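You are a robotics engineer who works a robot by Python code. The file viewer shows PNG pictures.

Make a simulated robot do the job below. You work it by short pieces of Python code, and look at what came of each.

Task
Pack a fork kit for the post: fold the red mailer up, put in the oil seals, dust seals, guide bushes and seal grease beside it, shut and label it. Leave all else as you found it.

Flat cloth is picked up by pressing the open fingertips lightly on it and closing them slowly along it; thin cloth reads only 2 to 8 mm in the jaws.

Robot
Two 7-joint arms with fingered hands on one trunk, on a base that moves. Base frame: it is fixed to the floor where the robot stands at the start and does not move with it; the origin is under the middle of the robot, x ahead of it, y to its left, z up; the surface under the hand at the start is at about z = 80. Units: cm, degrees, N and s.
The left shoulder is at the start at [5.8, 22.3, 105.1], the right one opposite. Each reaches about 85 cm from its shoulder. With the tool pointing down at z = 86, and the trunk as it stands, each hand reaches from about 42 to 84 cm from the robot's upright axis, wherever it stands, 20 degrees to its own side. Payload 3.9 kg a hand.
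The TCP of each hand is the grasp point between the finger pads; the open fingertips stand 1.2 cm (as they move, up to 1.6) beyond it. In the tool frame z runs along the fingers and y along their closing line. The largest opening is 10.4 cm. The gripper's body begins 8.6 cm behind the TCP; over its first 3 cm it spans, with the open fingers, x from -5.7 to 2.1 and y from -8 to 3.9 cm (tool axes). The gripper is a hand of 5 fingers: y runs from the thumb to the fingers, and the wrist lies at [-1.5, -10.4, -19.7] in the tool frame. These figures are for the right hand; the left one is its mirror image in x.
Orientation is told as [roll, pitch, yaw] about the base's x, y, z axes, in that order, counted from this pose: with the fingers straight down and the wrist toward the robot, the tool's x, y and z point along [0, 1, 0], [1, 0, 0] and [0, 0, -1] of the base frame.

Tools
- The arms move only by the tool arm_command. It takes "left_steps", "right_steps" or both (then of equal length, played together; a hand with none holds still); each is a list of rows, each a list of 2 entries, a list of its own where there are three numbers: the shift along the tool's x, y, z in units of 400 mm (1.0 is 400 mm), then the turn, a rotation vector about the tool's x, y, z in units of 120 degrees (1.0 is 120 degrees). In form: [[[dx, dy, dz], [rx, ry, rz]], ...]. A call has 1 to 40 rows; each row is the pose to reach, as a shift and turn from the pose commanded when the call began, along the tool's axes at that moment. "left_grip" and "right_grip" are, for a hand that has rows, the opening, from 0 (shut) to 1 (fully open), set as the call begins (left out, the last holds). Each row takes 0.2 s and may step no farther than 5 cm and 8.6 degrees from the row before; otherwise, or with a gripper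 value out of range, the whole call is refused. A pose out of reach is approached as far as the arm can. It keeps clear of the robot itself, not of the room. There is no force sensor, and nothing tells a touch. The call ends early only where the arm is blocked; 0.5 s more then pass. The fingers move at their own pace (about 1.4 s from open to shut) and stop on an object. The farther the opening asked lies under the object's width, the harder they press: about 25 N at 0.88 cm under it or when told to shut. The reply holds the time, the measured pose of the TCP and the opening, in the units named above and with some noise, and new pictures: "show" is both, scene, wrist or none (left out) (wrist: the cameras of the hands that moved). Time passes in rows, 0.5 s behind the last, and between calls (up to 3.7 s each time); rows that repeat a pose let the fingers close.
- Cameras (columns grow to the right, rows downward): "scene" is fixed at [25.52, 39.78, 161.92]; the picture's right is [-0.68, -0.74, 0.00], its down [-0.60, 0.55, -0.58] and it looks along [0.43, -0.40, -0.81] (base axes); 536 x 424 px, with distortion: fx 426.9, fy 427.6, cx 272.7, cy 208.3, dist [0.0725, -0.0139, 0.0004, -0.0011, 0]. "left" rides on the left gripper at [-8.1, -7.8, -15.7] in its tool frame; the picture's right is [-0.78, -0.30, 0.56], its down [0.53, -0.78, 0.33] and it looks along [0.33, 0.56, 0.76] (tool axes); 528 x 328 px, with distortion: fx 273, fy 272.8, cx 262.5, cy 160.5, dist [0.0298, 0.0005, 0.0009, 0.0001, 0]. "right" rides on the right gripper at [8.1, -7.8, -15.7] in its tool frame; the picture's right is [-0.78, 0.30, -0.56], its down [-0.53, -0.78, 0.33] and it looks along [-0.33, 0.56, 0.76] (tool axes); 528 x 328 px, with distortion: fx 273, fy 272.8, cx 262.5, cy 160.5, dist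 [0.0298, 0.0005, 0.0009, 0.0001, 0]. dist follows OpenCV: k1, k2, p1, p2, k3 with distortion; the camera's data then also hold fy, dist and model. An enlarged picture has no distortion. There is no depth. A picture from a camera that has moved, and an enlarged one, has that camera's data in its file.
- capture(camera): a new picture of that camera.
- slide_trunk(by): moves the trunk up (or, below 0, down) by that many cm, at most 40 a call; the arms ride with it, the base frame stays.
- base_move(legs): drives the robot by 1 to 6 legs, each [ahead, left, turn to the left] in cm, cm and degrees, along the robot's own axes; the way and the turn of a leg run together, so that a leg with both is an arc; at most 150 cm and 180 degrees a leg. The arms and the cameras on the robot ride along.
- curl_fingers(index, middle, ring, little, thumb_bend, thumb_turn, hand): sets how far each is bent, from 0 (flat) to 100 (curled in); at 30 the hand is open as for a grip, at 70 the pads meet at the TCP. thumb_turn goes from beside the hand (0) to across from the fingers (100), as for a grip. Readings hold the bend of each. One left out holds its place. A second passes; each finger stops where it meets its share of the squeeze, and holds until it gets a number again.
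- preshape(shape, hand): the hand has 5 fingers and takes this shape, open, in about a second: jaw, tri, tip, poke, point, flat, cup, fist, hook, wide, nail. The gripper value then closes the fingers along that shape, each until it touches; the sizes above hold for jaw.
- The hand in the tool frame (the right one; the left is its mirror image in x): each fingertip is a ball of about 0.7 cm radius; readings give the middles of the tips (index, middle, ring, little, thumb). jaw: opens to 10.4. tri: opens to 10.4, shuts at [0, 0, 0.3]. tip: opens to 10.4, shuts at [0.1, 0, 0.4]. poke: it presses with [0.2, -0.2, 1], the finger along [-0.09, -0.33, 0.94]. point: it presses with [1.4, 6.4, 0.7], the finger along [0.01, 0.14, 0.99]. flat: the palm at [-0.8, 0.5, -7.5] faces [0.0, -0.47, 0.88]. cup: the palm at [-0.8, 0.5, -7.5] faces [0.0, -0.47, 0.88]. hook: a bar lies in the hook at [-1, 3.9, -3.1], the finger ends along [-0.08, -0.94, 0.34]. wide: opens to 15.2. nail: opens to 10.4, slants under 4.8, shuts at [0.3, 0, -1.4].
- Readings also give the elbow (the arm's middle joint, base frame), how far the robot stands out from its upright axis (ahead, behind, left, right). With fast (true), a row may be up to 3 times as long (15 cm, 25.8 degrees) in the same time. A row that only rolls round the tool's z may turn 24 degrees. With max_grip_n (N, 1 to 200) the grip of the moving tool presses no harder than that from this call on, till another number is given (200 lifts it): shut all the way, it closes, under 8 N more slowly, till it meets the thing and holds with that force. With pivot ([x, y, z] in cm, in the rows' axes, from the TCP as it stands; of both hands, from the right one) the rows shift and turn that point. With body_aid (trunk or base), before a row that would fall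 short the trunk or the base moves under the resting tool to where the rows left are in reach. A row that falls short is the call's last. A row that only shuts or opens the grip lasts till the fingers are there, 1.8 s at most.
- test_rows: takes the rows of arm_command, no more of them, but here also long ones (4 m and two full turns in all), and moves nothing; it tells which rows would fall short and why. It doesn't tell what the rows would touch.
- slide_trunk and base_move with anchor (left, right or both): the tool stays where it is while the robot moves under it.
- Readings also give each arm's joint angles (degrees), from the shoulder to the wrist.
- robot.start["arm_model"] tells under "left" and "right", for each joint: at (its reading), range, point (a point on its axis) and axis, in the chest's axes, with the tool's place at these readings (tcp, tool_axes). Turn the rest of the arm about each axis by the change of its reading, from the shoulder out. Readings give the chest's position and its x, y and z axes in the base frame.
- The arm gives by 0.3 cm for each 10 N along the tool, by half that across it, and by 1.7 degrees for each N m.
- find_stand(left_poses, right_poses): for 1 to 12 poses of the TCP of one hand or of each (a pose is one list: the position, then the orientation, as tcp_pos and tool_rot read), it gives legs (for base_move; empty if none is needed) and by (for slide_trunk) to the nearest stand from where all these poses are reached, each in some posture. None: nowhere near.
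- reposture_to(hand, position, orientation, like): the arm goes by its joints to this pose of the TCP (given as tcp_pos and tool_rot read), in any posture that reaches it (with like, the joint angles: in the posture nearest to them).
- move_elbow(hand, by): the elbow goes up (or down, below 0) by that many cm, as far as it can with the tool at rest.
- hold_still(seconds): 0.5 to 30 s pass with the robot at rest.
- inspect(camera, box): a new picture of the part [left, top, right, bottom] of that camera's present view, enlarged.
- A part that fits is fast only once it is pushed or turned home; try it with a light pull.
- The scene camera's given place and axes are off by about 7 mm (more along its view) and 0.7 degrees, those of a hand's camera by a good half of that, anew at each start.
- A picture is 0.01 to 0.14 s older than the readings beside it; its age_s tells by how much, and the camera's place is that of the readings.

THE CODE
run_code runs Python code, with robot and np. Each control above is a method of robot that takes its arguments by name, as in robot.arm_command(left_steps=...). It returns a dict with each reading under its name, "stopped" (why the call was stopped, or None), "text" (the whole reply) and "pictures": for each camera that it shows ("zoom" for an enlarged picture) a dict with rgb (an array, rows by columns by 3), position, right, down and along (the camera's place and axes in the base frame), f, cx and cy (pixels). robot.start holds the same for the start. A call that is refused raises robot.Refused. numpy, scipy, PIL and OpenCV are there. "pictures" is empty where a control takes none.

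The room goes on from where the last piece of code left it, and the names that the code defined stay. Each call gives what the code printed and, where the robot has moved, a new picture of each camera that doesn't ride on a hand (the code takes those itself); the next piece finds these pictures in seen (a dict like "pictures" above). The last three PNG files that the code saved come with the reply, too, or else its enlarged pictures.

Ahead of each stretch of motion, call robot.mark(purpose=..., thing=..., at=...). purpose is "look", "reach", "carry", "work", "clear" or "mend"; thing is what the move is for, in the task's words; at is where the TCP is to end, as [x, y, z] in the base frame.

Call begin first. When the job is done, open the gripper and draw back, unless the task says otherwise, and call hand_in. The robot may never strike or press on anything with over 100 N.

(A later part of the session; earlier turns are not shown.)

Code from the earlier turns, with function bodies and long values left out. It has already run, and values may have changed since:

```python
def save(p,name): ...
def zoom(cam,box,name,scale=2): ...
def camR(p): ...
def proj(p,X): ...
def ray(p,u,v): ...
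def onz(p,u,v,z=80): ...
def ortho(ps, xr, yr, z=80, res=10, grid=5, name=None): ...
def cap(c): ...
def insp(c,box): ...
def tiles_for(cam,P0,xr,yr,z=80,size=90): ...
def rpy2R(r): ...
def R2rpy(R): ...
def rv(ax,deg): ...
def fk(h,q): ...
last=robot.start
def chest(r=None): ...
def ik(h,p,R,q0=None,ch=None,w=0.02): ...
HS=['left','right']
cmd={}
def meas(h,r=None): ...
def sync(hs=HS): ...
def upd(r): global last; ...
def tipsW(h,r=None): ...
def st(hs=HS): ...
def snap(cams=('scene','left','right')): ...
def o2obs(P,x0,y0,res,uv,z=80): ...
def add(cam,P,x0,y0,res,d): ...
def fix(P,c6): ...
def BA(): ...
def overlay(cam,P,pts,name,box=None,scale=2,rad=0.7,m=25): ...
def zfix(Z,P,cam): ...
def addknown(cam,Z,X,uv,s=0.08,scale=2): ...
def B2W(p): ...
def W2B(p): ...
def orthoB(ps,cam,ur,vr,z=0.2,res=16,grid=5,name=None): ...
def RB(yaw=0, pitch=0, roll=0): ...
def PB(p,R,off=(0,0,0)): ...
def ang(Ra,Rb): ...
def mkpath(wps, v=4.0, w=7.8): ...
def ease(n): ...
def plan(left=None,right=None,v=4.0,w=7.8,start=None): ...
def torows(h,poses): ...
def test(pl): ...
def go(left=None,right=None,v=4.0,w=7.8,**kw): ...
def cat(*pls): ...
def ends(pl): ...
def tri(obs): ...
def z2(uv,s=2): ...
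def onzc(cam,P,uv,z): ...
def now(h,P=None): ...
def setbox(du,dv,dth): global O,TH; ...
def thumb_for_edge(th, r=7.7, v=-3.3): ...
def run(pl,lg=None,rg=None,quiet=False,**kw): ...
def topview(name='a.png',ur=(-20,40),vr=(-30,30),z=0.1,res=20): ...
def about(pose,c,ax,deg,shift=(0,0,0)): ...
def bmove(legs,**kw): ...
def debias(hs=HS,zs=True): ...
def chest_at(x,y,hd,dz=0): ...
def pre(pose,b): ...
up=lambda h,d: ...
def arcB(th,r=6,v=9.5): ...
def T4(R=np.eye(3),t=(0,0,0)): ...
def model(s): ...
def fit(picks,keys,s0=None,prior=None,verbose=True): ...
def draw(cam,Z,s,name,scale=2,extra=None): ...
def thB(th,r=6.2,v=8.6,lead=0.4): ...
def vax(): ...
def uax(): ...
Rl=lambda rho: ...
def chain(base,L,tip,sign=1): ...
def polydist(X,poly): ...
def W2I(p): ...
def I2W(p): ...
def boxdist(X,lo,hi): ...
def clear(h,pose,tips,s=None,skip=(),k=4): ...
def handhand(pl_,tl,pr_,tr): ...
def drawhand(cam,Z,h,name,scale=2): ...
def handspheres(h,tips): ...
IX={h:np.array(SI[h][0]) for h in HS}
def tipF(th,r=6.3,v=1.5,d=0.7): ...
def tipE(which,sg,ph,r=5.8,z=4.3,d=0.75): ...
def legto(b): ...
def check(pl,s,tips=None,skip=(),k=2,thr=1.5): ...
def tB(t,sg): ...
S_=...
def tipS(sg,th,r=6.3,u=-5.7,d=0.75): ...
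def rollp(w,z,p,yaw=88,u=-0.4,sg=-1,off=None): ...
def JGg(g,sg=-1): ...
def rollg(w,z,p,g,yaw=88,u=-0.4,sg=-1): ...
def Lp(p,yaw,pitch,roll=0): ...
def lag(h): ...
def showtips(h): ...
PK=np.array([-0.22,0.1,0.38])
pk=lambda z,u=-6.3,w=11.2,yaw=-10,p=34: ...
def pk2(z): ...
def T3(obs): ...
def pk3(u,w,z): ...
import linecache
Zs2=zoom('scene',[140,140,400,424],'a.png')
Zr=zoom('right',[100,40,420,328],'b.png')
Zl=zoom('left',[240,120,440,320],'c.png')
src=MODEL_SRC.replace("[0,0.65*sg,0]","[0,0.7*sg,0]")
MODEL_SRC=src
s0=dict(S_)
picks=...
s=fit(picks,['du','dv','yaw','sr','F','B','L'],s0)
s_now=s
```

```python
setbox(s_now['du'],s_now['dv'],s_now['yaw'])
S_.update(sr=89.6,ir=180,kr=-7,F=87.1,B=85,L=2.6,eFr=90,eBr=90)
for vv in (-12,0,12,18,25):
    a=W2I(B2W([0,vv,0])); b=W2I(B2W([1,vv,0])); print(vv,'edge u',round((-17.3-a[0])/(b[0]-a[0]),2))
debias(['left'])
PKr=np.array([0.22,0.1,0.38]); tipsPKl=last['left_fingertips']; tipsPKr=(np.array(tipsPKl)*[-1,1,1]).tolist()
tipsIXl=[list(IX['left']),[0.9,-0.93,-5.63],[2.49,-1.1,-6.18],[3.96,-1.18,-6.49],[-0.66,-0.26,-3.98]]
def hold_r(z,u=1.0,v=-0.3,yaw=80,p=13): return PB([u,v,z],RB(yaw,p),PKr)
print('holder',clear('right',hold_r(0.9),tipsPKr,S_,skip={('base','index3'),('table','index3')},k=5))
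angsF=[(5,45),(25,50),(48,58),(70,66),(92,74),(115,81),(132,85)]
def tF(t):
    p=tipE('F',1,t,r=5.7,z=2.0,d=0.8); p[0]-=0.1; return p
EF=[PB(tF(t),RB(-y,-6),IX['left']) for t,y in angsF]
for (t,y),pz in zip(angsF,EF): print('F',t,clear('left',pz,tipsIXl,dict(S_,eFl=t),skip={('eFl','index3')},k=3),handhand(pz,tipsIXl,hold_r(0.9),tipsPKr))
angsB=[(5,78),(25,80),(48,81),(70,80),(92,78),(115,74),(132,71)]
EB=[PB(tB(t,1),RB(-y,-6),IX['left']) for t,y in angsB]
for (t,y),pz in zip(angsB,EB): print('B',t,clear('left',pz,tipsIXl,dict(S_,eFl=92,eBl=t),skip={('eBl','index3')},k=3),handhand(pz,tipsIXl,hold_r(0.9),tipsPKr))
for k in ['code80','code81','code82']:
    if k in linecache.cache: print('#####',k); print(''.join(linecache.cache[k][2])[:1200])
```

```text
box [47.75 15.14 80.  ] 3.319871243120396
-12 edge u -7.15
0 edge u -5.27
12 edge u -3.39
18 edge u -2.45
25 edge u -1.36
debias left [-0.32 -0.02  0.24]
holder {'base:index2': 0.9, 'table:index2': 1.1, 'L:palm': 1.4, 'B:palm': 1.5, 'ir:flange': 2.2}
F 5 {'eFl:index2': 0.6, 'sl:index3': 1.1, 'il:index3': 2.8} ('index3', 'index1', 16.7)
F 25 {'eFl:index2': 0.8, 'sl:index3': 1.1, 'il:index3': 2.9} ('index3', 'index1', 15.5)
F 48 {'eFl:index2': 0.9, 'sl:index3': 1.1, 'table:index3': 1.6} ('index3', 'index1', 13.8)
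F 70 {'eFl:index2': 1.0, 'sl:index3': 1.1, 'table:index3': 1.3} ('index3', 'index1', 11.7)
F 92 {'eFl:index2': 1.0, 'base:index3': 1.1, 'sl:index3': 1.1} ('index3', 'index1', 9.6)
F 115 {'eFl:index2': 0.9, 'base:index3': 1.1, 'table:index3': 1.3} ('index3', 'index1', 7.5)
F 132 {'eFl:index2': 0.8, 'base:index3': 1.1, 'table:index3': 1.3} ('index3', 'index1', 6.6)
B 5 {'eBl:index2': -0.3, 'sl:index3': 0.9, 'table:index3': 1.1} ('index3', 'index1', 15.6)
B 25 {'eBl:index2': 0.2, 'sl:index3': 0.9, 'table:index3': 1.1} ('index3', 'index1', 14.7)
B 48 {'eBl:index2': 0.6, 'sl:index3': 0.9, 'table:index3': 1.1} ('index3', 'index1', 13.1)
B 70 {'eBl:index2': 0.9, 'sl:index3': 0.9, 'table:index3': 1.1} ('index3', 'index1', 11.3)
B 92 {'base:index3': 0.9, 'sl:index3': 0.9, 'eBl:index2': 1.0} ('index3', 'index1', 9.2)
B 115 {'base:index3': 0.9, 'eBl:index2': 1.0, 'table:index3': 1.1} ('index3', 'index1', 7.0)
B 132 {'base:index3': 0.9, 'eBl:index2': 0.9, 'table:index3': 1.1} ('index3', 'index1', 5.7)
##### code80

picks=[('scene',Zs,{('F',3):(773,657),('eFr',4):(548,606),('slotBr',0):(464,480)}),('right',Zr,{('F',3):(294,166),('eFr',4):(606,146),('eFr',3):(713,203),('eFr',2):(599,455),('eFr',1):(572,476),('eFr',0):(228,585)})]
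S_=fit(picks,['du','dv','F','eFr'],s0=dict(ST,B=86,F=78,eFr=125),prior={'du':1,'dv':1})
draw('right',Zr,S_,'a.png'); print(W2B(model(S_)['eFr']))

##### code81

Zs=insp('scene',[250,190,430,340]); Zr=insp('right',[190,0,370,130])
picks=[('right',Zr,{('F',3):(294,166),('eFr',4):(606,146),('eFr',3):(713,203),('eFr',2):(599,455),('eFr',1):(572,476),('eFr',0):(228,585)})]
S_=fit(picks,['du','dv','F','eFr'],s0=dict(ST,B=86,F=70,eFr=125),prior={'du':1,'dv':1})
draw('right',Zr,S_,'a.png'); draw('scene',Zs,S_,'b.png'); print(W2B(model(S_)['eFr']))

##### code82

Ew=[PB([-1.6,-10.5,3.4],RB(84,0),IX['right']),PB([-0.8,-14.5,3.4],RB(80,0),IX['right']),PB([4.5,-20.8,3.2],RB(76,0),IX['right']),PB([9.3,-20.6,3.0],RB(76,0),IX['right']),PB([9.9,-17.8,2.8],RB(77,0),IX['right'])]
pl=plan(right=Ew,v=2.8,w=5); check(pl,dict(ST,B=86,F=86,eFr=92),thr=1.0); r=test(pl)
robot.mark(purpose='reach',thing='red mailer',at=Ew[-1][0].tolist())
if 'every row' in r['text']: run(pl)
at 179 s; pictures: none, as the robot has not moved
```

```python
def hold_r(z,u=0.7,v=-0.3,yaw=80,p=13): return PB([u,v,z],RB(yaw,p),PKr)
p0,R0=cmd['right']
wr=[(p0+[0,0,4.0]-vax()*0.2,R0),(p0+[0,0,7.0]+vax()*1.2,RB(87,3)),hold_r(10.4,-0.2,-5.0,83,8),hold_r(7.5,0.6,-0.6,80,12)]
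preF=PB([-11.0,17.3,2.6],RB(-45,-4),IX['left'])
wl=[PB([-12.5,0,10.5],RB(-25,18),PK),PB([-16,15,5],RB(-40,2),PK),preF]
pl=plan(left=wl,right=wr,v=3.6,w=7)
print(len(pl['left']),test(pl)['text'][:20]); check(pl,S_,thr=0.8)
```

```text
every row is in reach
left fingertips at the last pose, as now bent (base frame): [[29.5, 39.0, 80.5], [30.3, 39.9, 85.5], [31.2, 41.3, 86.4], [32.0, 42.3, 87.0], [29.3, 38.8, 84.9]]
right fingertips at the last pose, as now bent (base frame): [[48.3, 16.6, 87.9], [50.0, 16.5, 87.9], [51.5, 16.3, 88.3], [53.0, 16.0, 89.7], [48.3, 12.1, 87.1]]
11 every row is in reac
at 179 s; pictures: scene
```

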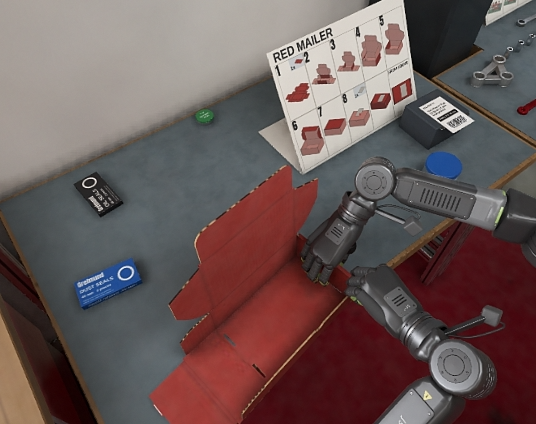

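```python
robot.mark(purpose='reach',thing='red mailer: base (right hand) and left front ear (left hand)',at=preF[0].round(1).tolist())
r=run(pl)
upd(robot.curl_fingers(index=0,hand='left'))
upd(robot.preshape(shape='poke',hand='right'))
print(last['left_fingertips'],last['right_fingertips'])
st()
robot.mark(purpose='work',thing='red mailer: hold the base down',at=hold_r(0.9)[0].round(1).tolist())
hz=hold_r(-0.05,0.7,-0.15)
pl=plan(right=[hold_r(2.0),hz],v=2.2,w=5)
r=run(pl); showtips('right'); showtips('left')
Zs2=zoom('scene',[140,140,400,424],'a.png'); Zl=zoom('left',[130,0,430,200],'c.png')
```

```text
left [29.53 39.12 80.79] [  0.2   3.9 -42.5] err [ 0.36  0.04 -0.05] open 0.03 q [ 39.  59. -25. 125.  68. -79.   5.]
right [48.61 14.08 87.9 ] [  0.  -12.1  83.3] err [ 0.03 -0.3   0.05] open 3.39 q [ 97.  18. -85.  53. 126. -63. -60.]
[[-0.56, 1.68, 0.72], [0.86, -0.35, -4.71], [2.62, -0.75, -5.65], [3.8, -0.8, -6.23], [-0.64, -0.28, -4.07]] [[0.23, 0.44, 0.45], [-0.92, -0.35, -4.37], [-2.49, -0.75, -5.27], [-3.81, -0.76, -5.54], [1.1, -0.1, -3.6]]
left [29.51 39.09 80.74] [  0.2   3.9 -42.5] err [ 0.34  0.01 -0.1 ] open 3.77 q [ 39.  59. -25. 125.  68. -78.   5.]
right [48.52 14.26 87.79] [  0.  -12.1  83.3] err [-0.06 -0.12 -0.06] open 0.0 q [ 97.  18. -85.  53. 126. -63. -60.]
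right [48.73 14.99 81.4 ] [  0.  -13.4  83.2] err [0.07 0.17 1.1 ] open 0.0 q [ 90.  16. -84.  49. 126. -59. -66.]
[[0.62, -0.2, 1.13], [1.69, -1.81, 5.85], [3.08, -2.56, 6.66], [4.19, -2.98, 7.17], [0.17, -1.36, 5.38]] open 0.0
[[-15.29, 22.85, -0.21], [-16.12, 25.72, 5.5], [-15.09, 27.18, 6.47], [-14.26, 28.01, 7.05], [-17.18, 24.65, 4.85]] open 4.19
at 186 s; pictures: scene, a.png, c.png
```

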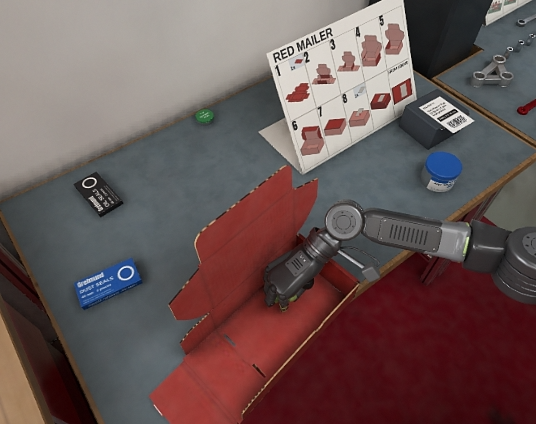

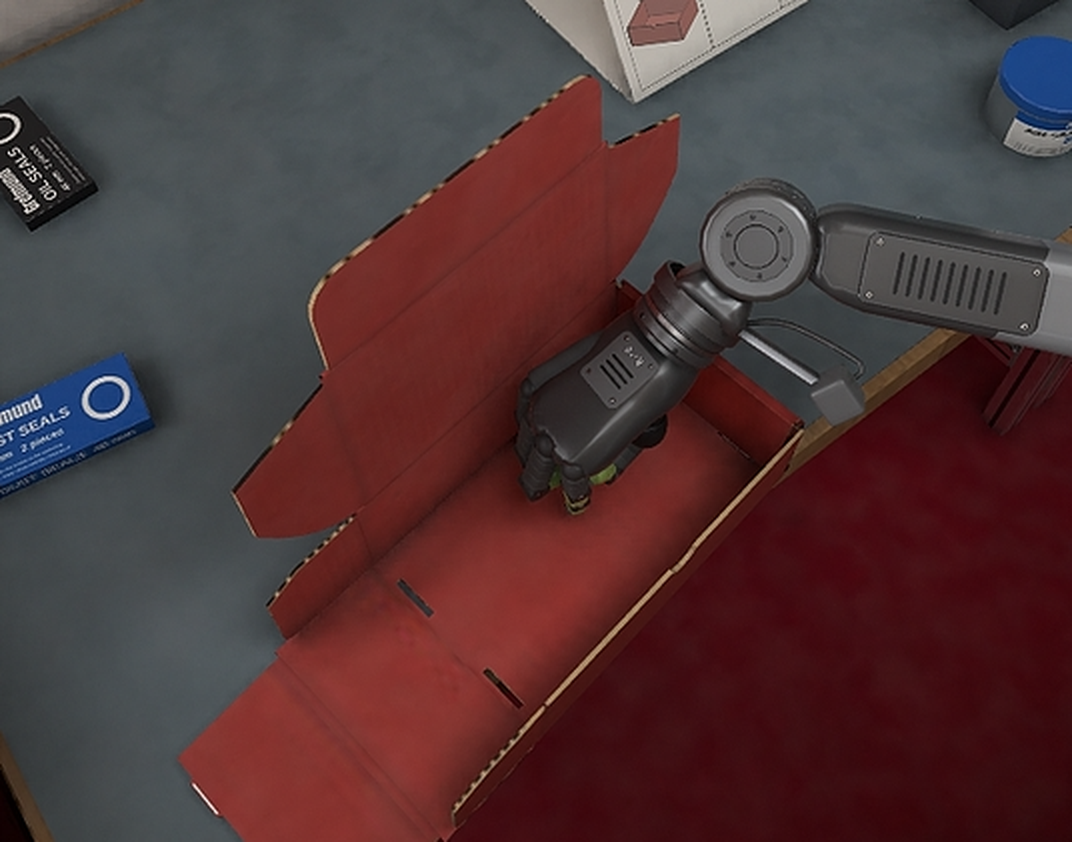

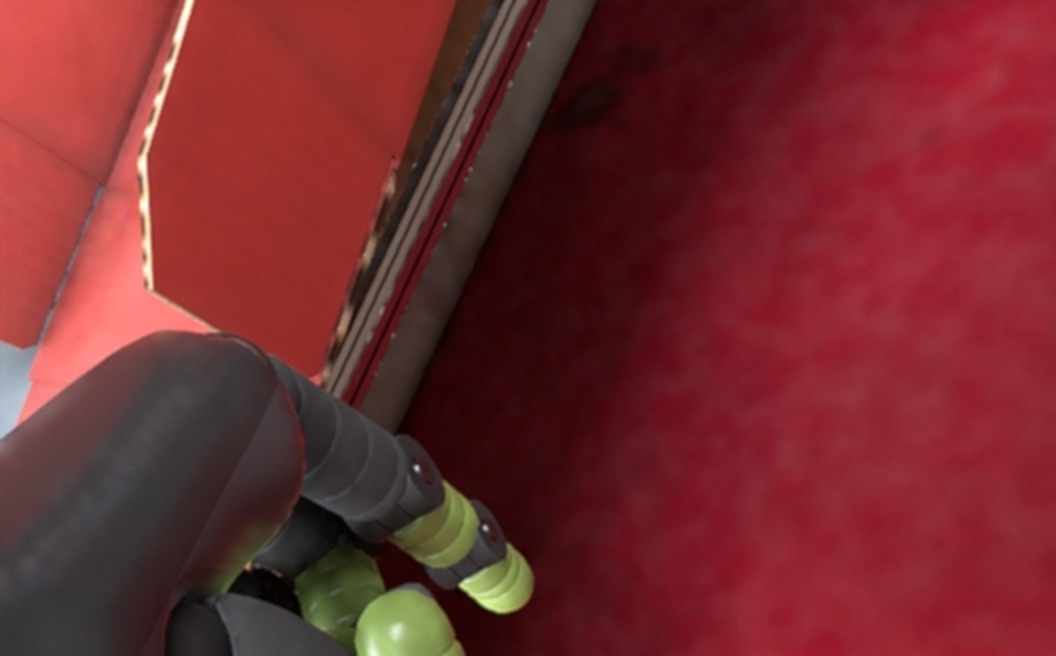

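```python
print(last['text'])
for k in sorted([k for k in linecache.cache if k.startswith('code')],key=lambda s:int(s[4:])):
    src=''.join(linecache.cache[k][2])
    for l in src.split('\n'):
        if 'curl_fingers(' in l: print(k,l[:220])
```

```text
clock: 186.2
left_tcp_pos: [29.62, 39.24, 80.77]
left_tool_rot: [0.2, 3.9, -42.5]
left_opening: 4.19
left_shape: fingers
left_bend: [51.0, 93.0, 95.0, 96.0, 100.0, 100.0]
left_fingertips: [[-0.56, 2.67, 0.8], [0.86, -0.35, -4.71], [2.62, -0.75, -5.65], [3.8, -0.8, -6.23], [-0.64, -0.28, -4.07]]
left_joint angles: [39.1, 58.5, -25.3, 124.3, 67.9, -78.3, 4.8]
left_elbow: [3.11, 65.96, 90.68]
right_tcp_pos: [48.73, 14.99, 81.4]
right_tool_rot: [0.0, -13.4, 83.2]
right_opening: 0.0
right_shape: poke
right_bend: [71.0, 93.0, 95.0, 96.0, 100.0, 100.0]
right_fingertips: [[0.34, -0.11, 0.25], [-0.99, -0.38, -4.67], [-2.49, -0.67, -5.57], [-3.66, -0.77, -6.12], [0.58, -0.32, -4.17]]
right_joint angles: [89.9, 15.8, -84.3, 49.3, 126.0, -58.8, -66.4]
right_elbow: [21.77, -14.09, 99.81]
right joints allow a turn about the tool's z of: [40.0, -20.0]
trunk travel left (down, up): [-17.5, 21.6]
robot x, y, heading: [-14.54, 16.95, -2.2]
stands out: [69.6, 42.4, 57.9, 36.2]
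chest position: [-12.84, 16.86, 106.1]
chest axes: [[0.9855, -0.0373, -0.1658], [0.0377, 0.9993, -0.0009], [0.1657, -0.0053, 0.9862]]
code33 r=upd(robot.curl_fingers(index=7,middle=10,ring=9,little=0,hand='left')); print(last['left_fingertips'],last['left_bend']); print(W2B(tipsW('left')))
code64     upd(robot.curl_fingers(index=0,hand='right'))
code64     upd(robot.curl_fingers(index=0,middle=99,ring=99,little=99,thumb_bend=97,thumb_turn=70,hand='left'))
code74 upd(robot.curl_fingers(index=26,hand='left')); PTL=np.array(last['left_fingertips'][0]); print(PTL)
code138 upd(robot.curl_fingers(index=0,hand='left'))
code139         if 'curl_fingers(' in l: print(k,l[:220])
at 186 s; pictures: none, as the robot has not moved
```

```python
upd(robot.curl_fingers(index=0,middle=99,ring=99,little=99,thumb_bend=97,thumb_turn=70,hand='left'))
print(last['left_bend'],last['left_fingertips']); showtips('left')
```

```text
[38.0, 99.0, 99.0, 99.0, 100.0, 83.0] [[-0.65, 4.59, 0.54], [0.96, -0.8, -5.62], [2.35, -1.06, -6.07], [3.67, -1.11, -6.57], [-2.04, 1.94, -3.1]]
[[-13.97, 21.41, -0.08], [-16.29, 26.07, 6.43], [-15.45, 27.2, 6.91], [-14.52, 28.13, 7.41], [-16.65, 22.15, 3.72]] open 3.22
at 188 s; pictures: scene
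```

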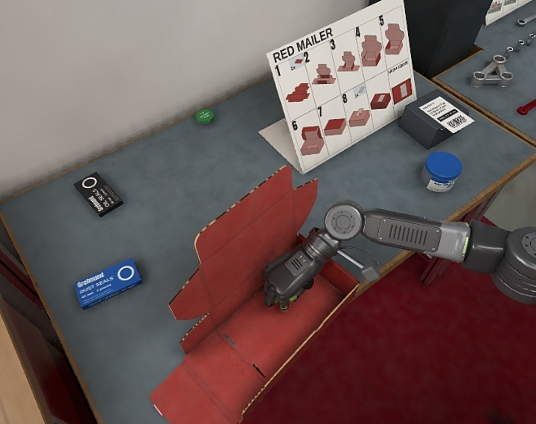

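```python
r=run({'left':[cmd['left']]*2},max_grip_n=200)
print(last['left_bend'],last['left_fingertips']); showtips('left')
```

```text
left [29.44 39.08 80.68] [  0.2   4.1 -42.6] err [ 0.27 -0.   -0.16] open 4.34 q [ 39.  58. -25. 124.  68. -78.   5.]
[7.0, 99.0, 99.0, 99.0, 100.0, 81.0] [[-1.05, 8.66, -1.43], [0.96, -0.8, -5.62], [2.35, -1.06, -6.07], [3.67, -1.11, -6.57], [-2.48, 3.35, -3.03]]
[[-11.57, 17.95, 1.48], [-16.49, 25.9, 6.35], [-15.65, 27.03, 6.82], [-14.72, 27.95, 7.33], [-16.21, 20.67, 3.45]] open 4.34
at 189 s; pictures: scene
```

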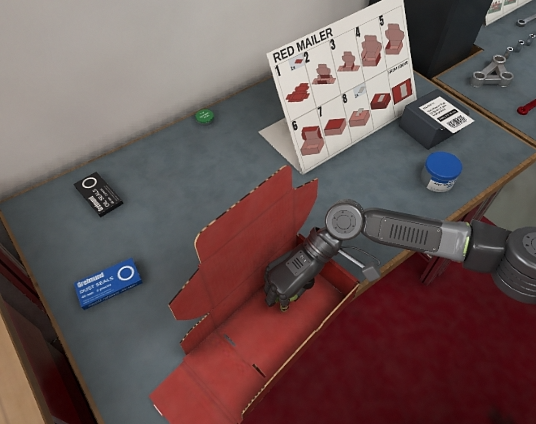

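```python
debias(['left'])
tipsIXl=[list(IX['left'])]+last['left_fingertips'][1:]
HOLD=cmd['right']
def withhold(pl): 
    pl=dict(pl); pl['right']=[HOLD]*len(pl['left']); return pl
pa=plan(left=EF,v=1.8,w=5); pa['left']+=[pa['left'][-1]]*2
Tw=[PB([-1.8,10.8,2.3],RB(-84,-5),IX['left']),PB([-0.8,14.8,2.8],RB(-80,-3),IX['left']),PB([4.5,20.9,2.9],RB(-76,-2),IX['left']),PB([9.4,20.7,2.6],RB(-76,-3),IX['left']),PB([10.0,17.9,2.1],RB(-77,-5),IX['left'])]
pb=plan(left=Tw,v=2.8,w=5,start=ends(pa))
check(pb,dict(S_,eFl=92),tips={'left':tipsIXl},thr=0.8)
for (t,y),pz in zip(angsF,EF): print(t,clear('left',pz,tipsIXl,dict(S_,eFl=t),skip={('eFl','index3'),('eFl','index2'),('sl','index3'),('base','index3'),('table','index3')},k=2))
t=test(cat(pa,pb))
if 'every row' in t['text']:
    robot.mark(purpose='work',thing='red mailer: left front ear',at=EF[-1][0].round(1).tolist())
    r=run(withhold(pa),max_grip_n=200); showtips('left')
    Za=zoom('scene',[190,290,300,424],'b.png')
    if not r.get('stopped'):
        robot.mark(purpose='reach',thing='red mailer: left back ear',at=Tw[-1][0].round(1).tolist())
        r=run(pb)
Zs2=zoom('scene',[140,200,380,424],'a.png'); Zl=zoom('left',[130,0,528,280],'c.png')
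```

```text
debias left [ 0.35  0.01 -0.16]
0 [('l', {'eFl:index2': -0.7})]
1 [('l', {'eFl:index3': -0.1})]
5 {'eFl:index1': 1.9, 'sl:index2': 2.3}
25 {'sl:index2': 2.2, 'eFl:index1': 2.3}
48 {'il:middle1': 1.8, 'sl:index2': 2.2}
70 {'il:middle1': 1.8, 'sl:index2': 2.2}
92 {'il:middle1': 1.8, 'table:middle1': 2.0}
115 {'sl:middle1': 1.8, 'table:middle1': 2.0}
132 {'sl:middle1': 1.8, 'table:middle1': 2.0}
left hand would fall short: row 21, 22 (row 21: the arm is stretched; short by 1.4 cm and 1.0 degrees; the last pose is in reach with the trunk moved by -15.0 cm; with body_aid the robot looks for a place from which the rows are in reach)
left fingertips at the last pose, as now bent (base frame): [[56.5, 34.4, 81.5], [56.1, 43.7, 86.4], [57.4, 44.2, 86.9], [58.5, 44.6, 87.4], [53.9, 39.1, 83.5]]
at 189 s; pictures: scene, a.png, c.png
```

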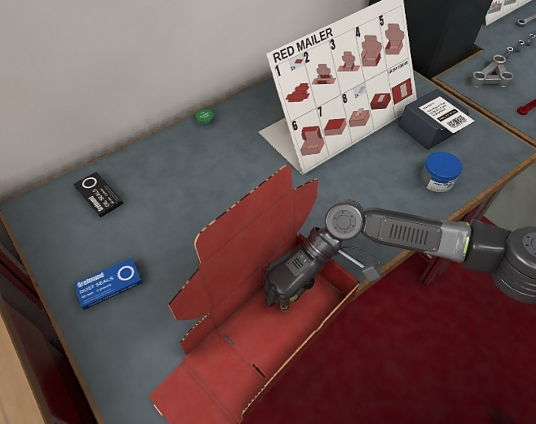

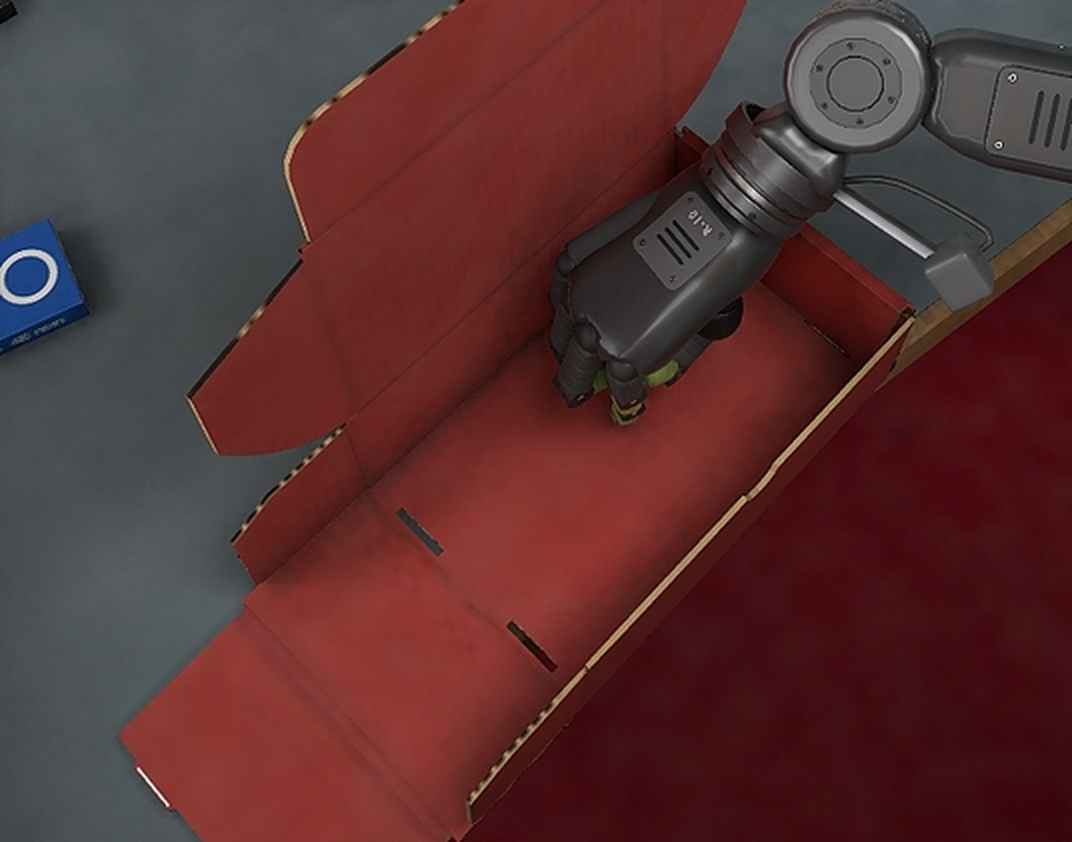

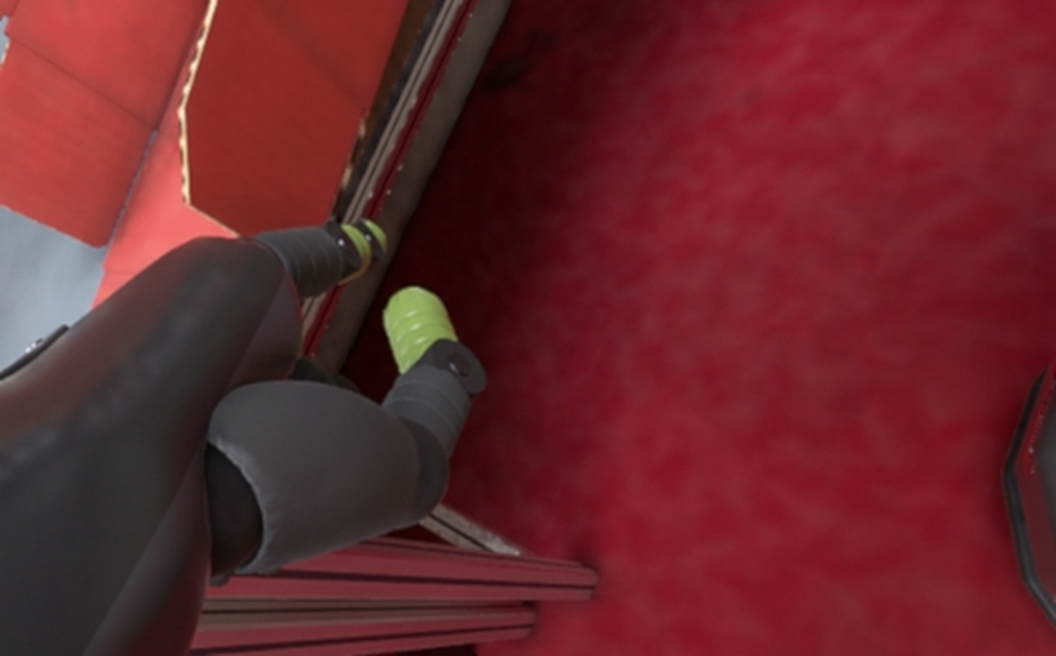

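```python
robot.mark(purpose='reach',thing='red mailer: left ears',at=cmd['left'][0].round(1).tolist())
r=upd(robot.base_move(legs=[[6,0,0]],anchor='both'))
print(r['text'][:300]); print(last['robot x, y, heading']); st(); showtips('left'); showtips('right')
t=test(cat(plan(left=EF,v=1.8,w=5),pb))
t=test(plan(left=EB,v=1.8,w=5))
Zs2=zoom('scene',[140,200,380,424],'a.png')
```

```text
clock: 191.7
left_tcp_pos: [29.72, 39.15, 80.89]
left_tool_rot: [0.3, 4.0, -42.4]
left_opening: 5.09
left_shape: fingers
left_bend: [0.0, 99.0, 99.0, 99.0, 100.0, 81.0]
left_fingertips: [[-1.17, 9.69, -2.6], [0.96, -0.8, -5.62], [2.35, -1.06, -6.07], [3.67, -1.11, -6.57], [-2.48, 3.35, -3.03]]
left_
[-8.95, 16.5, -2.2]
left [29.72 39.15 80.89] [  0.3   4.  -42.4] err [0.2  0.06 0.21] open 5.09 q [ 28.  68. -19. 136.  69. -72.  11.]
right [48.71 14.85 81.36] [ -0.1 -13.4  83.2] err [0.05 0.03 1.06] open 0.0 q [ 90.  26. -88.  73. 122. -50. -55.]
[[-10.58, 17.14, 2.8], [-16.23, 25.95, 6.56], [-15.39, 27.08, 7.03], [-14.46, 28.01, 7.54], [-15.92, 20.73, 3.67]] open 5.09
[[0.75, -0.17, 1.13], [1.65, -1.95, 5.82], [3.04, -2.7, 6.63], [4.15, -3.12, 7.14], [0.12, -1.47, 5.35]] open 0.0
every row is in reach
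left fingertips at the last pose, as now bent (base frame): [[56.6, 33.2, 82.7], [56.0, 43.6, 86.7], [57.3, 44.1, 87.2], [58.4, 44.5, 87.7], [53.8, 38.9, 83.8]]
every row is in reach
left fingertips at the last pose, as now bent (base frame): [[50.1, 23.5, 82.4], [48.4, 33.7, 86.5], [49.7, 34.3, 87.0], [50.8, 34.8, 87.5], [46.7, 28.9, 83.5]]
at 192 s; pictures: scene, a.png
```

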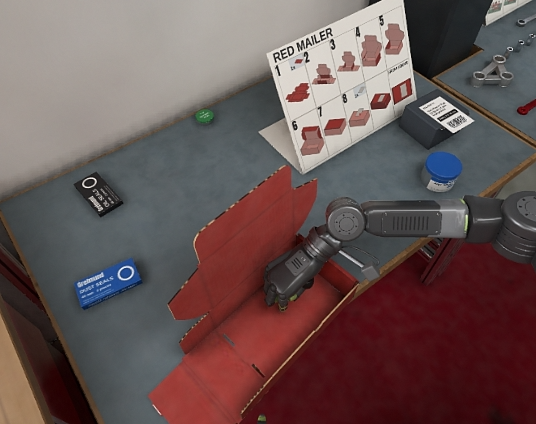

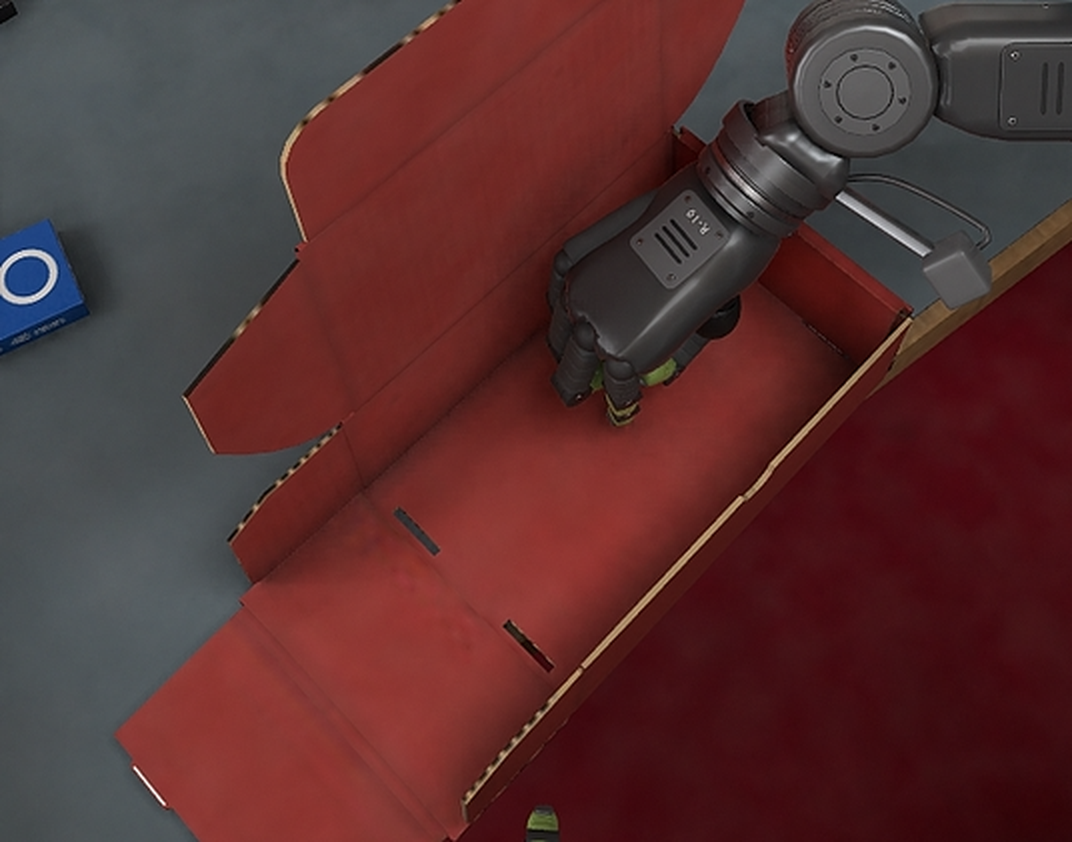

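```python
debias(['left']); setbox(0.13,0.1,0)
EF=[PB(tF(t),RB(-y,-6),IX['left']) for t,y in angsF]
EB=[PB(tB(t,1),RB(-y,-6),IX['left']) for t,y in angsB]
pa=plan(left=EF,v=1.8,w=5); pa['left']+=[pa['left'][-1]]*2
Tw=[PB([-1.8,10.8,2.3],RB(-84,-5),IX['left']),PB([-0.8,14.8,2.8],RB(-80,-3),IX['left']),PB([4.5,20.9,2.9],RB(-76,-2),IX['left']),PB([9.4,20.7,2.6],RB(-76,-3),IX['left']),PB([10.0,17.9,2.1],RB(-77,-5),IX['left'])]
pb=plan(left=Tw,v=2.8,w=5,start=ends(pa))
robot.mark(purpose='work',thing='red mailer: left front ear',at=EF[-1][0].round(1).tolist())
pa['left']=pa['left'][:-1]
r=run(withhold(pa),max_grip_n=200); showtips('left')
Za=zoom('scene',[190,290,300,424],'b.png')
if not r.get('stopped') and np.abs(lag('left')).max()<0.6:
    robot.mark(purpose='reach',thing='red mailer: left back ear',at=Tw[-1][0].round(1).tolist())
    r=run(pb)
Zs2=zoom('scene',[140,200,380,424],'a.png'); Zl=zoom('left',[130,0,528,280],'c.png')
```

```text
debias left [ 0.17 -0.08  0.17]
box [47.88 15.25 80.  ] 3.319871243120396
left [43.93 33.28 80.62] [  0.4   6.1 -82.4] err [-0.08 -0.2   0.04] open 5.0 q [ 61.  38. -38.  93.  80. -91. -41.]
right [48.76 14.94 81.25] [  0.1 -13.2  83.2] err [0.1  0.12 0.95] open 0.0 q [ 90.  26. -88.  74. 121. -50. -54.]
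[[-3.41, 8.35, 2.07], [-2.02, 18.53, 6.4], [-0.46, 18.75, 6.7], [0.69, 18.9, 7.3], [-5.12, 14.4, 3.26]] open 5.0
left [55.18 43.41 80.54] [  0.1   5.2 -74.4] err [ 0.09 -0.01  0.03] open 4.98 q [ 74.  33. -37.  55.  78. -91. -62.]
at 197 s; pictures: scene, b.png, a.png, c.png
```

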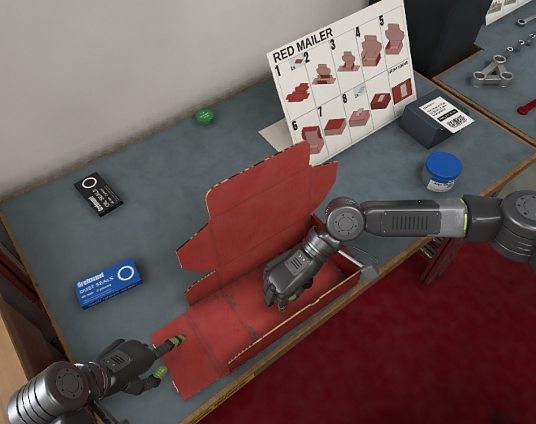

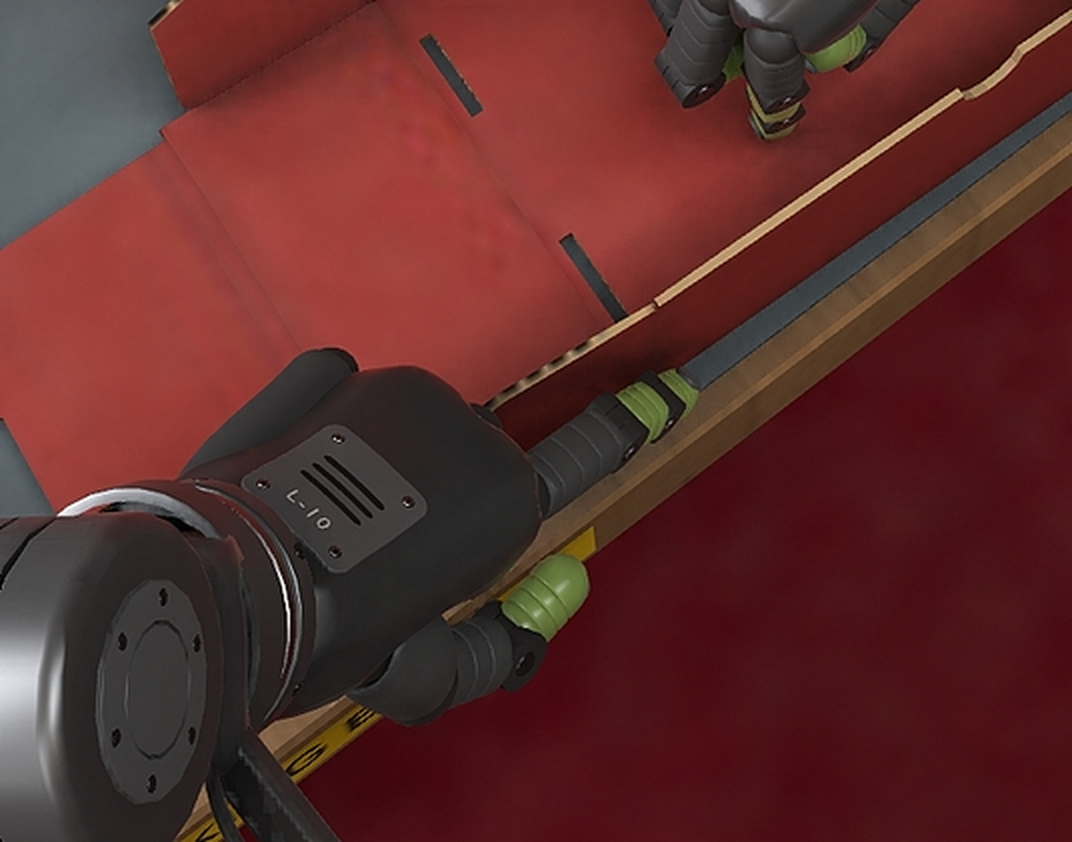

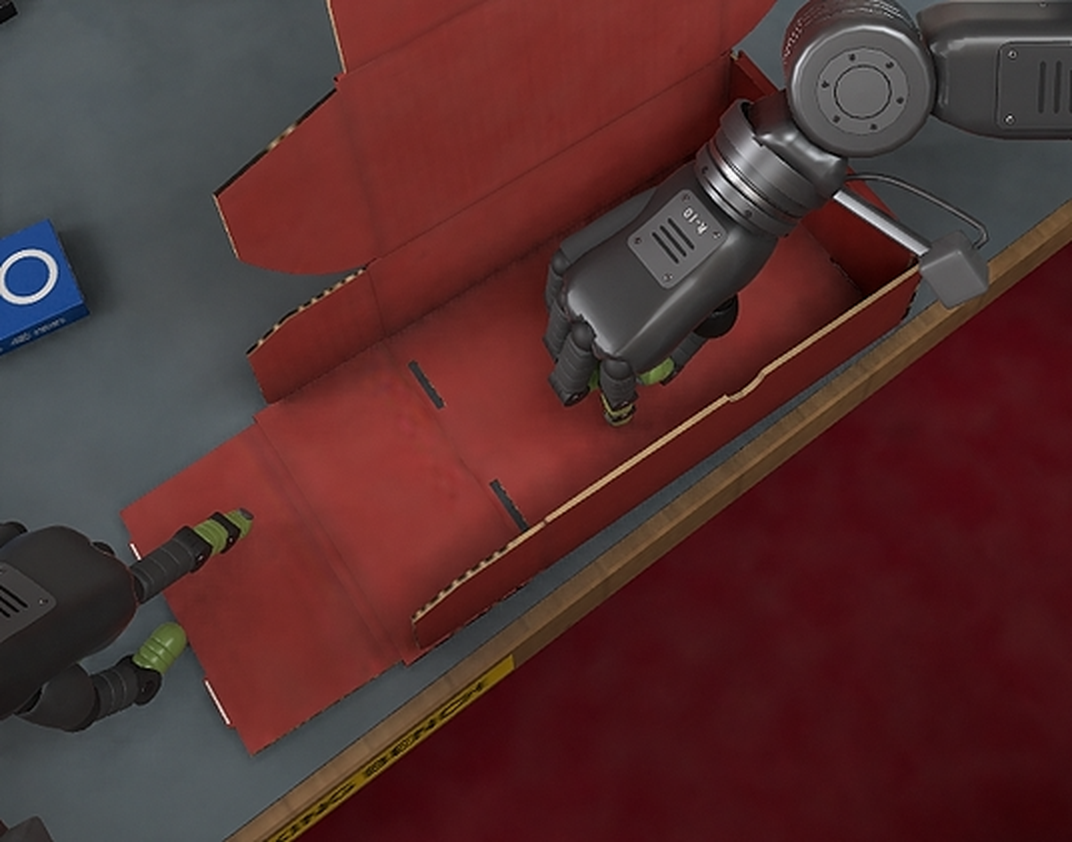

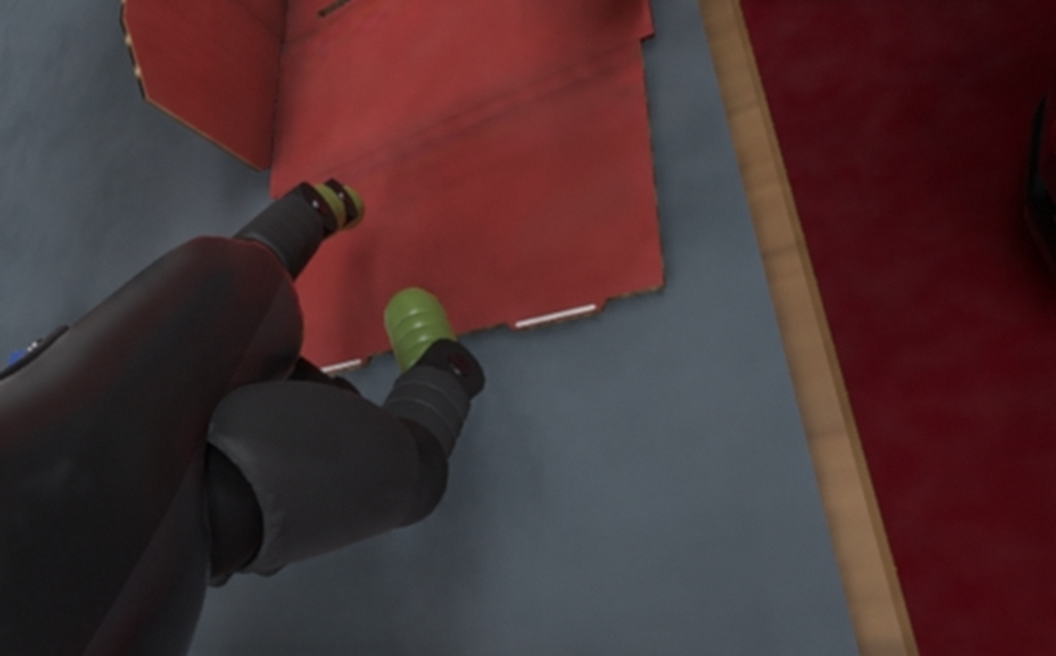

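```python
print(last['text']); showtips('right'); print(cmd['right'][0], now('right')[0])
Zr=zoom('right',[0,0,528,328],'b.png'); Zr2=zoom('right',[250,150,370,250],'c.png'); Zs=zoom('scene',[255,215,385,325],'a.png')
```

```text
clock: 196.8
left_tcp_pos: [55.18, 43.41, 80.54]
left_tool_rot: [0.1, 5.2, -74.4]
left_opening: 4.98
left_shape: fingers
left_bend: [0.0, 99.0, 99.0, 99.0, 100.0, 81.0]
left_fingertips: [[-1.21, 9.63, -2.43], [0.9, -0.78, -5.56], [2.49, -1.05, -6.09], [3.67, -1.11, -6.57], [-2.48, 3.35, -3.03]]
left_joint angles: [73.9, 32.9, -36.8, 54.6, 77.9, -91.0, -62.5]
left_elbow: [24.67, 54.27, 94.38]
right_tcp_pos: [48.77, 14.99, 81.26]
right_tool_rot: [0.1, -13.3, 83.2]
right_opening: 0.0
right_shape: poke
right_bend: [71.0, 93.0, 95.0, 96.0, 100.0, 100.0]
right_fingertips: [[0.22, 0.08, 0.26], [-0.99, -0.38, -4.67], [-2.49, -0.67, -5.57], [-3.66, -0.77, -6.12], [0.6, -0.29, -4.17]]
right_joint angles: [90.4, 26.6, -87.8, 73.7, 121.3, -49.4, -54.1]
right_elbow: [25.99, -19.63, 100.17]
left joints allow a turn about the tool's z of: [30.0, -140.0]
trunk travel left (down, up): [-17.5, 21.6]
robot x, y, heading: [-8.96, 16.51, -2.2]
stands out: [69.7, 42.3, 46.8, 42.0]
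chest position: [-6.54, 16.61, 106.03]
chest axes: [[0.9849, -0.0359, -0.1693], [0.0363, 0.9993, -0.0007], [0.1692, -0.0054, 0.9856]]
[[0.68, -0.14, 1.03], [1.61, -1.91, 5.72], [3.0, -2.65, 6.52], [4.11, -3.08, 7.03], [0.08, -1.43, 5.25]] open 0.0
[48.66 14.82 80.3 ] [48.81 14.98 81.21]
at 197 s; pictures: b.png, c.png, a.png
```

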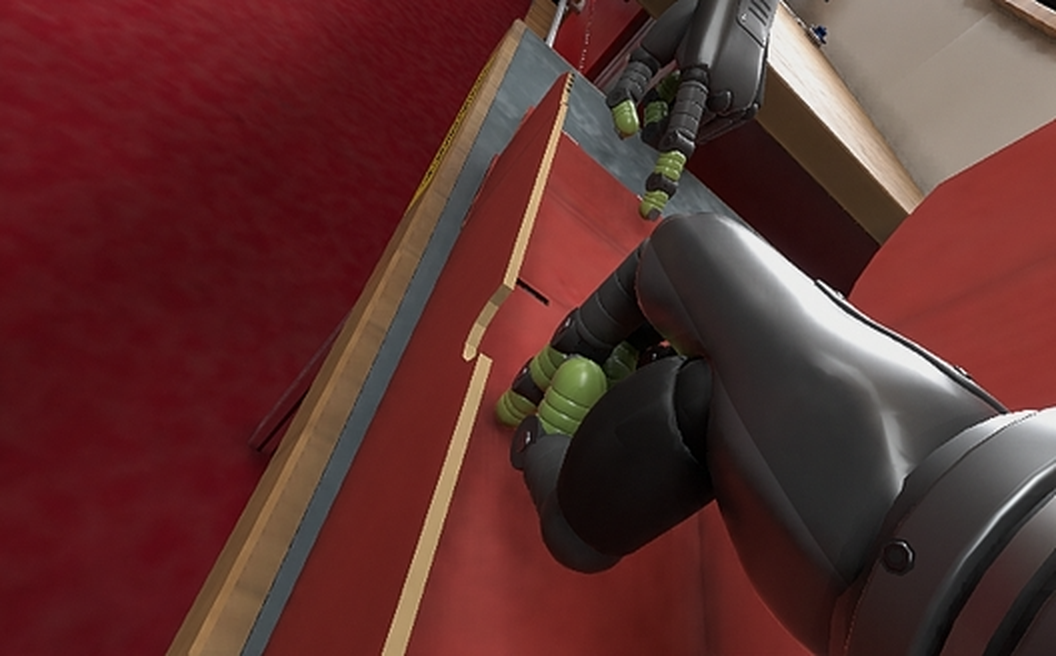

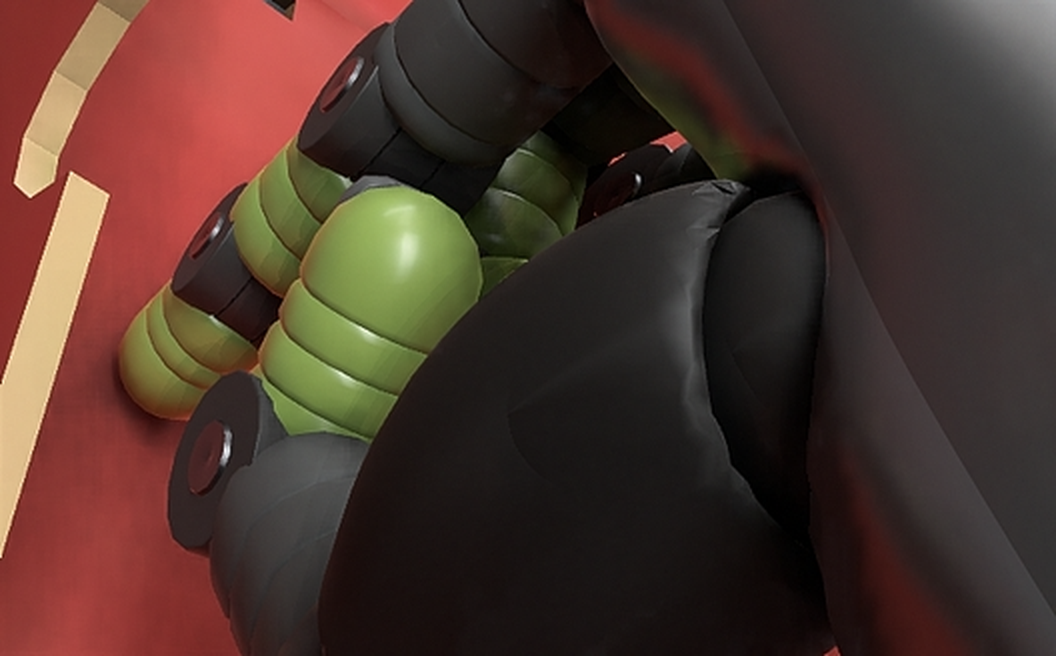

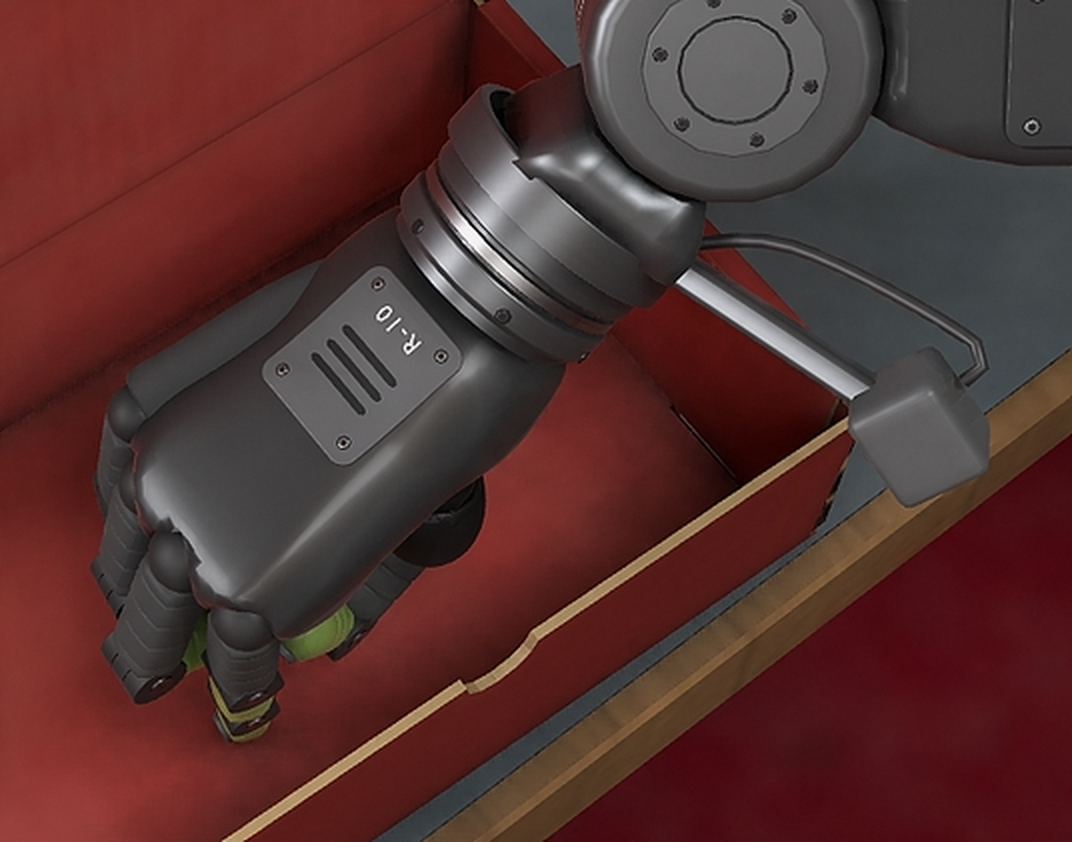

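```python
def truecmd(h):
    t=robot.test_rows(**{h+'_steps':[[[0,0,0],[0,0,0]]]})
    tp=np.array(t[h+' fingertips at the last pose, as now bent (base frame)']); tt=np.array(last[h+'_fingertips'])
    return (tp-tt@cmd[h][1].T).mean(0)
for h in HS: print(h,truecmd(h),cmd[h][0],meas(h)[0])
s0=dict(S_); s0.update(du=5,dv=0,yaw=-10)
picks=[('scene',Zs2,{('wl',6):(213,196),('il',2):(120,512),('il',1):(254,755),('slotBl',0):(426,385),('eBl',3):(248,353),('eFl',3):(414,619),('sr',2):(739,50),('sl',2):(255,415),('sl',1):(407,664)})]
s=fit(picks,['du','dv','yaw','F','B','L','eFl'],s0,prior={'F':0.05,'B':0.05})
draw('scene',Zs2,s,'a.png'); draw('left',Zl,s,'b.png'); draw('right',Zr,s,'c.png'); s_now=s
```

```text
left [55.04 43.19 80.86] [55.09 43.42 80.51] [55.18 43.41 80.54]
right [48.8  14.87 81.16] [48.66 14.82 80.3 ] [48.77 14.99 81.26]
{'du': 3.52, 'dv': -4.81, 'yaw': -10.67, 'F': 87.1, 'B': 85.08, 'L': 2.38, 'eFl': 1.07} rms 0.047 max 0.15
at 197 s; pictures: scene, a.png, b.png, c.png
```

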